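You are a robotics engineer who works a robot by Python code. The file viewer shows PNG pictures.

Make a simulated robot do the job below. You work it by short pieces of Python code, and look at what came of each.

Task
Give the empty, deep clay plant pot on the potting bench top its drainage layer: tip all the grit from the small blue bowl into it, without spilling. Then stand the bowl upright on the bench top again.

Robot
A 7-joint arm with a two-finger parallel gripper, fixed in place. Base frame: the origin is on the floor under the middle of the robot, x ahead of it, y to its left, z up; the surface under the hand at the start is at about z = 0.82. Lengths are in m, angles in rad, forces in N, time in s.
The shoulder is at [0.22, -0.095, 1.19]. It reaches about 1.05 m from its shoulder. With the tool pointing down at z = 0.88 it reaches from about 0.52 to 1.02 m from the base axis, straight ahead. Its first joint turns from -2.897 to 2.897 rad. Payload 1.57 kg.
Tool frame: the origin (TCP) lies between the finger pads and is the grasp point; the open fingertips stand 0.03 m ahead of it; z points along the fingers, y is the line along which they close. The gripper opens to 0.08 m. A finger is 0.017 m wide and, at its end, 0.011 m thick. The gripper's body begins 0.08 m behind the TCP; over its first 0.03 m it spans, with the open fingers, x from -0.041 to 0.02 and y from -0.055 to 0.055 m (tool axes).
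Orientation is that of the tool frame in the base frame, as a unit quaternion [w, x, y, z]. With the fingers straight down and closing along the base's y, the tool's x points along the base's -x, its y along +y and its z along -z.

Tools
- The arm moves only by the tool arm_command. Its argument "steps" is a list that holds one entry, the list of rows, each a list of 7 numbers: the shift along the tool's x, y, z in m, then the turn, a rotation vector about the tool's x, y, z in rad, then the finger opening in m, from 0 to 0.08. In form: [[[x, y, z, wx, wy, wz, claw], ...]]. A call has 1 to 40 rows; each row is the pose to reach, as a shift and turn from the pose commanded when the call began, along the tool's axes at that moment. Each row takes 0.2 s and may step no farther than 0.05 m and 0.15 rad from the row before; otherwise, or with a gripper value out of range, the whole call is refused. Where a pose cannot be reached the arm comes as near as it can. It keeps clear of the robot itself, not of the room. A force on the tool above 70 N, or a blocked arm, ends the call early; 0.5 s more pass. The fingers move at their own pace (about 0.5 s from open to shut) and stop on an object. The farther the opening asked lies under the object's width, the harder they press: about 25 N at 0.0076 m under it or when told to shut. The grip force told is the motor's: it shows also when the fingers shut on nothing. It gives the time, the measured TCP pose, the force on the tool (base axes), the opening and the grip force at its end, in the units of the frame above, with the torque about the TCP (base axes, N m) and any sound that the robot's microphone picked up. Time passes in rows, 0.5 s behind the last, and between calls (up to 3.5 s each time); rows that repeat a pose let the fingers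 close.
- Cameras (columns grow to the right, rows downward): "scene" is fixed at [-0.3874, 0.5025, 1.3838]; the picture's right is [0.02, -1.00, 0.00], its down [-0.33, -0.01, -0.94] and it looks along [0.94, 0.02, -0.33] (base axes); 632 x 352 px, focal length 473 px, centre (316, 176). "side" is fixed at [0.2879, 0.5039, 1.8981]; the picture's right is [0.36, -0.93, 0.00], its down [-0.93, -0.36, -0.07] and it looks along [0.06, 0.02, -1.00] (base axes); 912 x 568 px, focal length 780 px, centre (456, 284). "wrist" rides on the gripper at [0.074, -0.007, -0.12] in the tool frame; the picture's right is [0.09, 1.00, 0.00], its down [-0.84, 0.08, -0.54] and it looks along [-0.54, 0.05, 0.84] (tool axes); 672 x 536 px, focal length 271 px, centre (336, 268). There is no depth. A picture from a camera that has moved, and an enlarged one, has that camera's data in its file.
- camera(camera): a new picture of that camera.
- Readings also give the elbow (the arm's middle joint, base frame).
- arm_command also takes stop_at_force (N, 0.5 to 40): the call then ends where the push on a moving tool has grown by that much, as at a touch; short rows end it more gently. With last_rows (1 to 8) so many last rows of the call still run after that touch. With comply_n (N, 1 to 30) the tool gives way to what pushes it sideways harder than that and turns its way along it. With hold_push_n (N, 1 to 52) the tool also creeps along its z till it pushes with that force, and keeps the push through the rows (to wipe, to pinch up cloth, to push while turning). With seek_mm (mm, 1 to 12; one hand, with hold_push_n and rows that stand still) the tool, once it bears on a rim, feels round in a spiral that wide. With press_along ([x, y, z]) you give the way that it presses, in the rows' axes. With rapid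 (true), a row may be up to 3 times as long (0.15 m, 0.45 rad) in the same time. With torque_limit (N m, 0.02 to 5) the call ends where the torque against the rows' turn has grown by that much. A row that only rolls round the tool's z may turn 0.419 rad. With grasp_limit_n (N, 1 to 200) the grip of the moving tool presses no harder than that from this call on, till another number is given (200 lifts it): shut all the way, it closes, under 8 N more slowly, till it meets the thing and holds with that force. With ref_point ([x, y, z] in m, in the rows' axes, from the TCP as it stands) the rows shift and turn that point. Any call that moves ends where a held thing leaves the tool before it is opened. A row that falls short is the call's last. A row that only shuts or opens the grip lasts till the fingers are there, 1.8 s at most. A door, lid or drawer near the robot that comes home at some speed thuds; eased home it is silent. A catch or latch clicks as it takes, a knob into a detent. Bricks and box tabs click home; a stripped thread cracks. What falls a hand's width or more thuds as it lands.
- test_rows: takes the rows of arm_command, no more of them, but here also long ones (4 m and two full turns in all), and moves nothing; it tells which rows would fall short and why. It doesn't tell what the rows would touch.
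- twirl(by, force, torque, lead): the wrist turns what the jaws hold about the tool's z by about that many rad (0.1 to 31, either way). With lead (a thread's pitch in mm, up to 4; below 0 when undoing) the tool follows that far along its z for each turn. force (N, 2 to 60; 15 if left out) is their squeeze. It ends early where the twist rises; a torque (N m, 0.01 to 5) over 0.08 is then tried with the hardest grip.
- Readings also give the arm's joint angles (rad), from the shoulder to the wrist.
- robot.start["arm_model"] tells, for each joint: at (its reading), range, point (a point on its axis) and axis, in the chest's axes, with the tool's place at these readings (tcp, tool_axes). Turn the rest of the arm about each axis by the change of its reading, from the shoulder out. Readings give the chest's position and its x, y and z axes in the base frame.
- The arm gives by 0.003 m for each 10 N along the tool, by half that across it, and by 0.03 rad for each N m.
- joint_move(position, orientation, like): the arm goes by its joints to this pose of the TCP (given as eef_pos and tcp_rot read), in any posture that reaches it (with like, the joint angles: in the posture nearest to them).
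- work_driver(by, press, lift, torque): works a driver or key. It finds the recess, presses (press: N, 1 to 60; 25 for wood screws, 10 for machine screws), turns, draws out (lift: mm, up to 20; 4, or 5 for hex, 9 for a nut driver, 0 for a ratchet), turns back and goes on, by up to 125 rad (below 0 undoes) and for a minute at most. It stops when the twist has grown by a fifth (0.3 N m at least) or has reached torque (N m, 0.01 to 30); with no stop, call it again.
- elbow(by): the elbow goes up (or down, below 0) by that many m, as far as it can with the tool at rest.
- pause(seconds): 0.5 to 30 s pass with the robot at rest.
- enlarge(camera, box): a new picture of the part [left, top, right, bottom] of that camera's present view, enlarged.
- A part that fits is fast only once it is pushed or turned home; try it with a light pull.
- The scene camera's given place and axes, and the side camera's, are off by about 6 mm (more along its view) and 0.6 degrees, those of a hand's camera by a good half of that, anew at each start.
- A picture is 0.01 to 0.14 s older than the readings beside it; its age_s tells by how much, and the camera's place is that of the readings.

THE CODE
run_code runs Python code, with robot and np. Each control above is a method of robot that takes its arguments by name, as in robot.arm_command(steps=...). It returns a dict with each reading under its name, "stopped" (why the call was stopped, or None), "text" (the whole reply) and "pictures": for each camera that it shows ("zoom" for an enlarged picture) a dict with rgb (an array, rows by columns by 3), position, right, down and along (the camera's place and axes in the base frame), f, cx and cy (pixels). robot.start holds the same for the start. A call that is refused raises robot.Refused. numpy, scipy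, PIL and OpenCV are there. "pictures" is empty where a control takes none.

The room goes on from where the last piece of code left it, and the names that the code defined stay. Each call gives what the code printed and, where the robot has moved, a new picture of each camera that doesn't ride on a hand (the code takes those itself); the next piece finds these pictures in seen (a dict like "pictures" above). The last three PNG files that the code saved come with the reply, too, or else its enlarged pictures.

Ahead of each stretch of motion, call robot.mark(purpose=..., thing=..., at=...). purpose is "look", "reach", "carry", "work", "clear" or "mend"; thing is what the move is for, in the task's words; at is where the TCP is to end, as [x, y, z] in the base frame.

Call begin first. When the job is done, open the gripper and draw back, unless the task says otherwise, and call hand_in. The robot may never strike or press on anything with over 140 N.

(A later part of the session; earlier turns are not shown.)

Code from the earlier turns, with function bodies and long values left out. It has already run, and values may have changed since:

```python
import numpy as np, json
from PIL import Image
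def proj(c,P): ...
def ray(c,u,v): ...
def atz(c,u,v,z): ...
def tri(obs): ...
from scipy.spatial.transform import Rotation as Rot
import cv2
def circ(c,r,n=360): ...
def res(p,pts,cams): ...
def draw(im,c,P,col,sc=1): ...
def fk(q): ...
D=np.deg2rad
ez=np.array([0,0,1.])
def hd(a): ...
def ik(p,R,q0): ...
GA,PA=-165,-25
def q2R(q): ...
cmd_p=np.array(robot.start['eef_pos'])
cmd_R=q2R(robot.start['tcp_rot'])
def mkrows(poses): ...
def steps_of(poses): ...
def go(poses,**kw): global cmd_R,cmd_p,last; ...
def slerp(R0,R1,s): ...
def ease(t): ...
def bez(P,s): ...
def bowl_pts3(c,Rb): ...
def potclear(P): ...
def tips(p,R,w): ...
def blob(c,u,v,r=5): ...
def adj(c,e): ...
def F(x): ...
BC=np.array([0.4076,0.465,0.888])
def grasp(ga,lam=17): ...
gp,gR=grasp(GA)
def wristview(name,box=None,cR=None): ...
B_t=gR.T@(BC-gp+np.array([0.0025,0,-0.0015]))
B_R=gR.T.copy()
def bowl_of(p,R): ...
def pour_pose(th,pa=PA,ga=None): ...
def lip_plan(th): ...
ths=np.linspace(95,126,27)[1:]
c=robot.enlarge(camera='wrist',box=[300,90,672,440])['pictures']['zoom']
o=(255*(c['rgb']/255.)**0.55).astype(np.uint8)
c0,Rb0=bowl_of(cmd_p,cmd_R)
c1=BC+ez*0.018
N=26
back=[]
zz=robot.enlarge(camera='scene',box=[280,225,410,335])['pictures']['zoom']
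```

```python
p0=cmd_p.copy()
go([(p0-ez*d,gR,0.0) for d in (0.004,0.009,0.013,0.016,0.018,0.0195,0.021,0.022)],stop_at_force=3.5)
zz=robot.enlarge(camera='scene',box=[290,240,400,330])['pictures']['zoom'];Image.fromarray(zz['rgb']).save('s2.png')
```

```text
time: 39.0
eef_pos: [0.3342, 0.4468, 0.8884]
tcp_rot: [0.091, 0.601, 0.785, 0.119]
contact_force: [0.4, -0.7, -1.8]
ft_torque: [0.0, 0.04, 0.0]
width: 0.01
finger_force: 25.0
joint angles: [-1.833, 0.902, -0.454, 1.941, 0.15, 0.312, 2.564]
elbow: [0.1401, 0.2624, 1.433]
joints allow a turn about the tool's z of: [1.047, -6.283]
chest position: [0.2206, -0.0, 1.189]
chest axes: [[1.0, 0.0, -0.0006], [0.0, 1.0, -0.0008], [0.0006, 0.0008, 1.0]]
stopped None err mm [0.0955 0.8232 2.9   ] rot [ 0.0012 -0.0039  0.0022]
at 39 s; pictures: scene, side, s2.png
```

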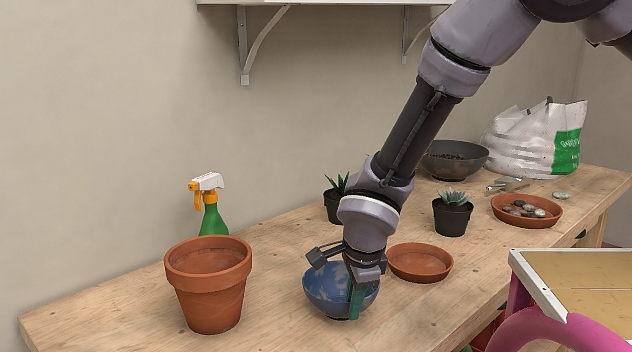

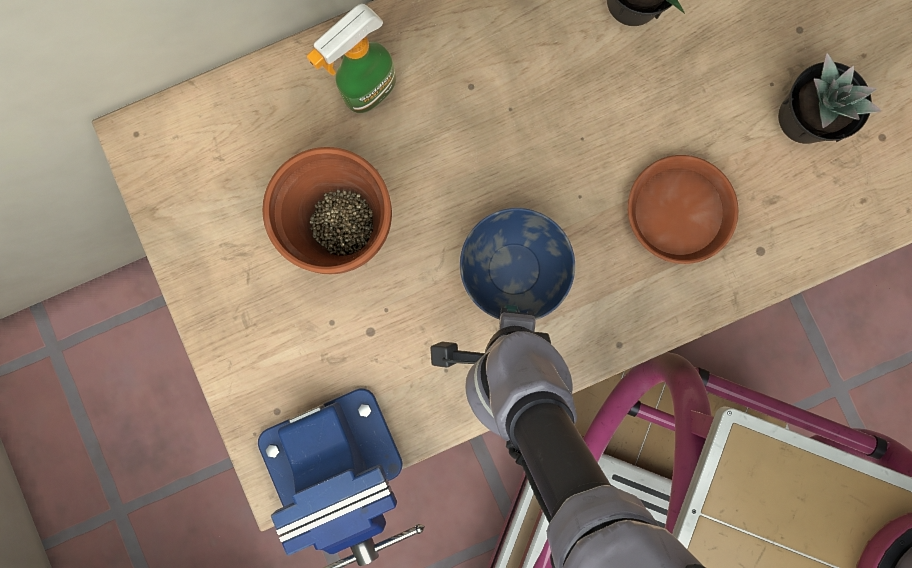

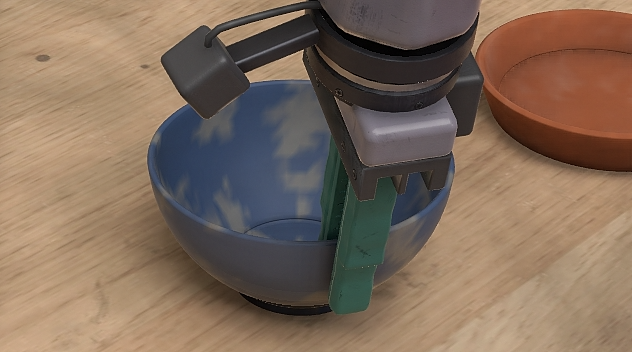

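```python
p0=cmd_p.copy();pe=p0-gR[:,2]*0.08+ez*0.11
robot.mark(purpose='clear',thing='small blue bowl',at=[float(v) for v in pe])
N=9
out=[(p0,gR,0.04)]
for i in range(1,N+1):
    p=bez([p0,p0-gR[:,2]*0.08,pe],ease(i/N));out.append((p,gR,0.04 if p[2]-p0[2]<0.06 else 0.08))
go(out)
for n,cam,box in (('f1','side',[200,110,620,370]),('f2','scene',[120,200,420,352]),('f3','side',[250,135,410,290])):
    c=robot.enlarge(camera=cam,box=box)['pictures']['zoom'];Image.fromarray(cv2.resize(c['rgb'],None,fx=1.5,fy=1.5,interpolation=cv2.INTER_CUBIC)).save(n+'.png')
```

```text
time: 42.6
eef_pos: [0.3126, 0.4392, 1.0727]
tcp_rot: [0.089, 0.602, 0.785, 0.117]
contact_force: [-0.6, 0.9, 0.1]
ft_torque: [0.01, -0.01, 0.0]
width: 0.0799
finger_force: 0.1
joint angles: [-2.019, 0.567, -0.648, 1.957, -0.089, 0.703, 2.522]
elbow: [0.1292, 0.149, 1.5397]
joints allow a turn about the tool's z of: [1.047, -6.283]
chest position: [0.2206, -0.0003, 1.189]
chest axes: [[1.0, 0.0, -0.0006], [0.0, 1.0, -0.0006], [0.0006, 0.0006, 1.0]]
stopped None err mm [ 1.0883 -0.7231  0.6956] rot [0.0007 0.0019 0.0007]
at 43 s; pictures: scene, side, f1.png, f2.png, f3.png
```

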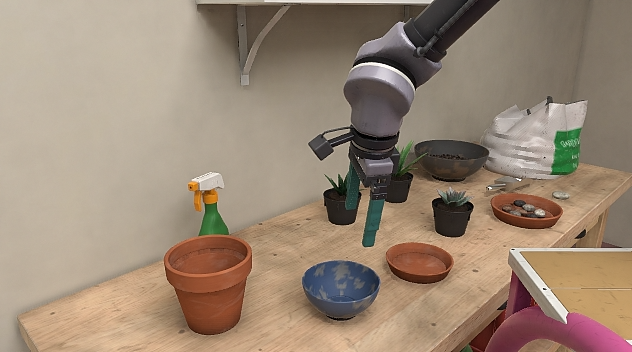

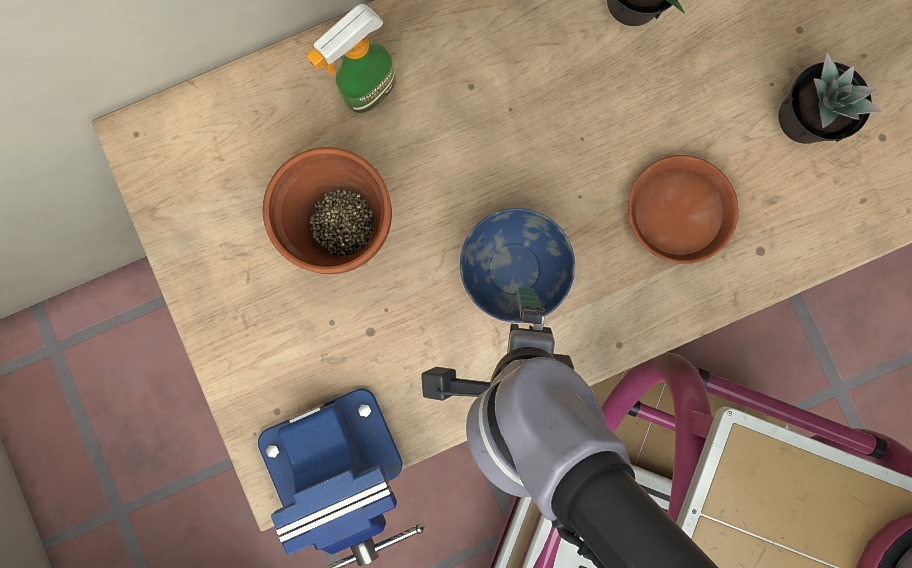

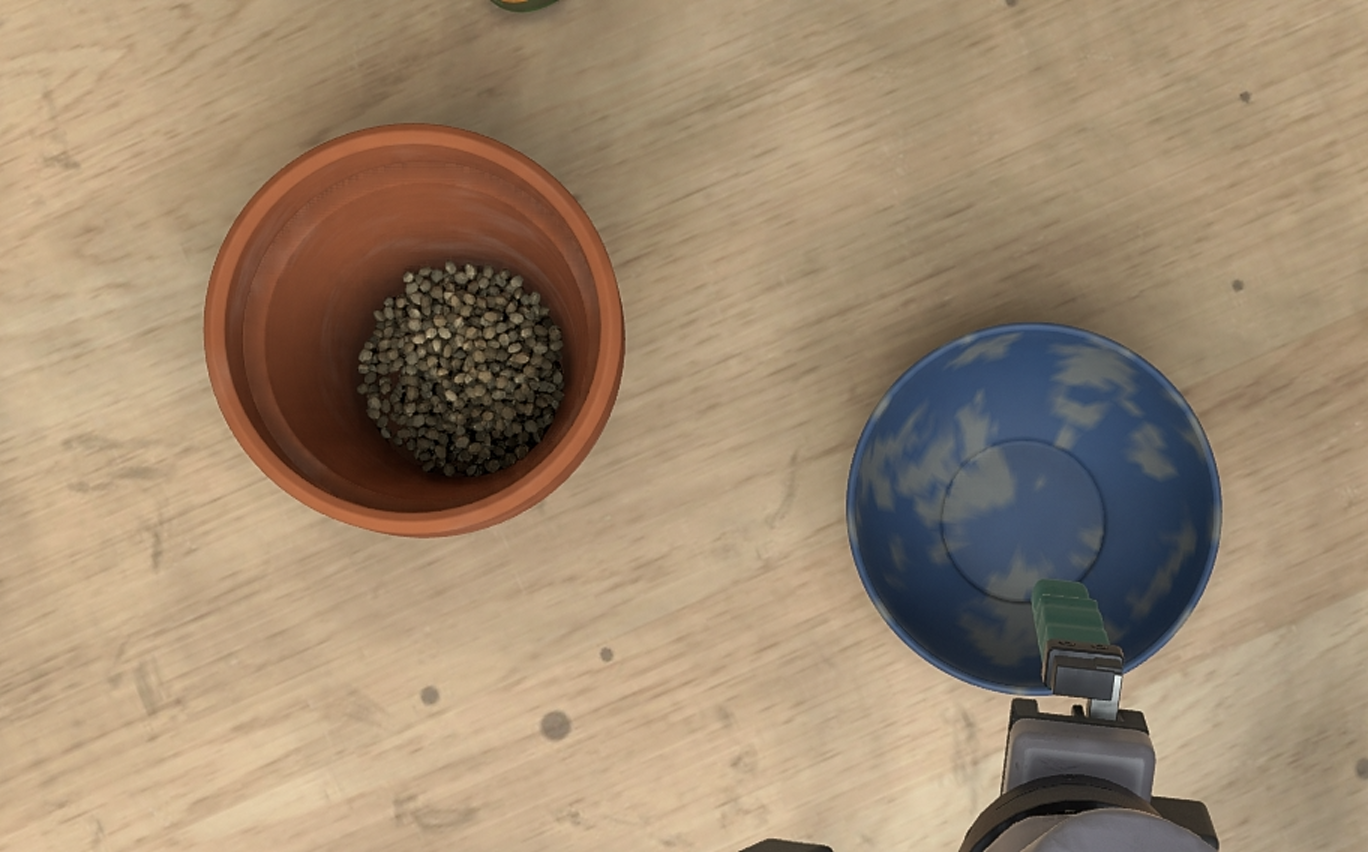

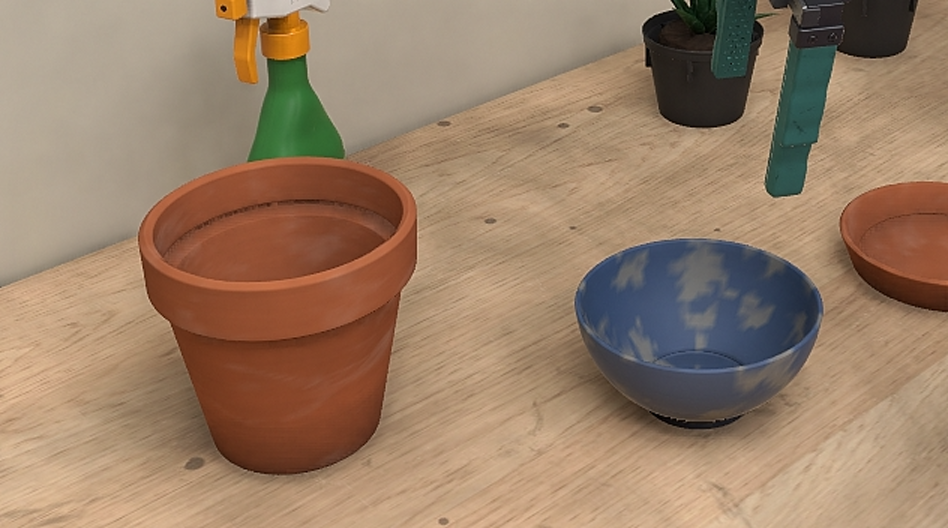

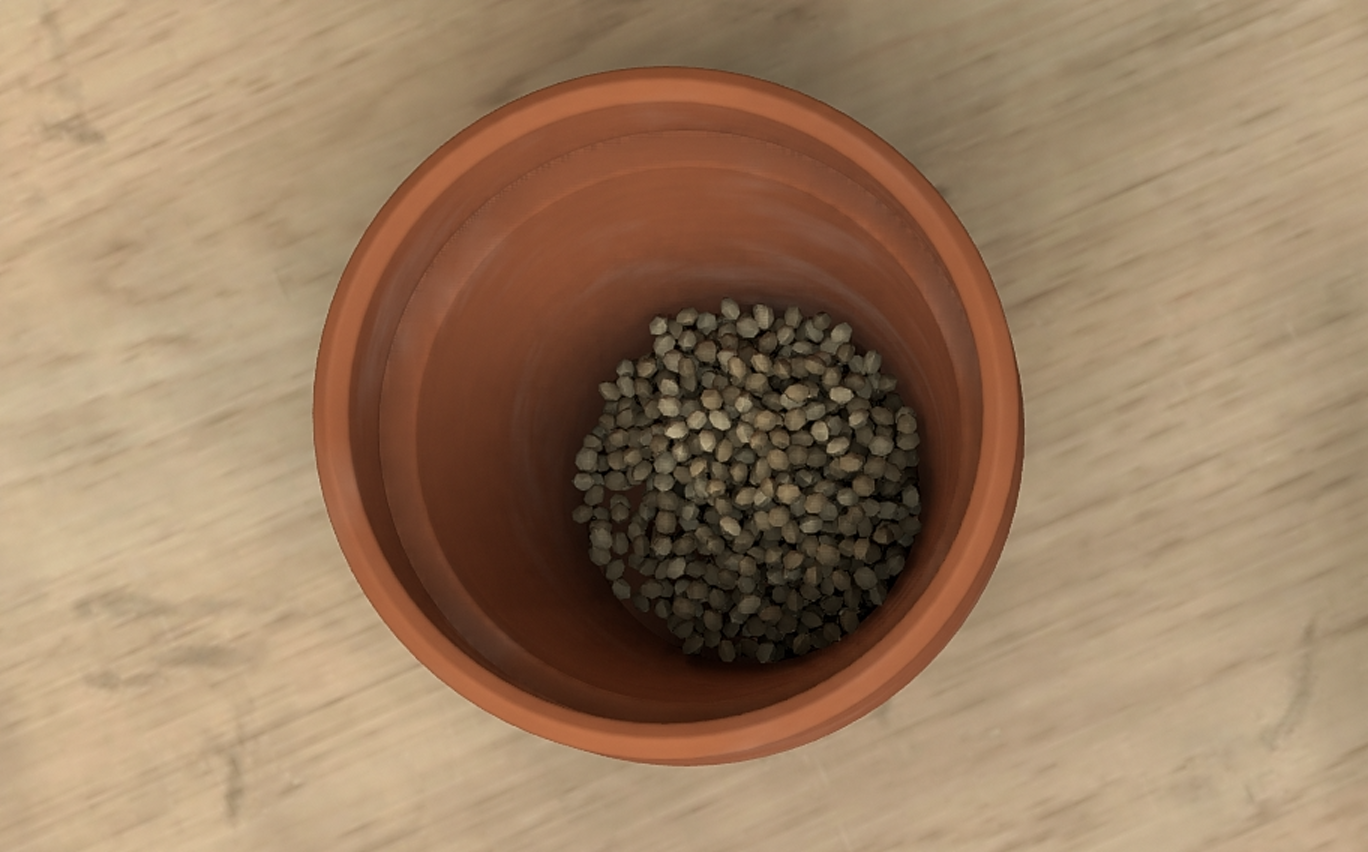

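Request:
hand_in()

```text
Handed in.
```

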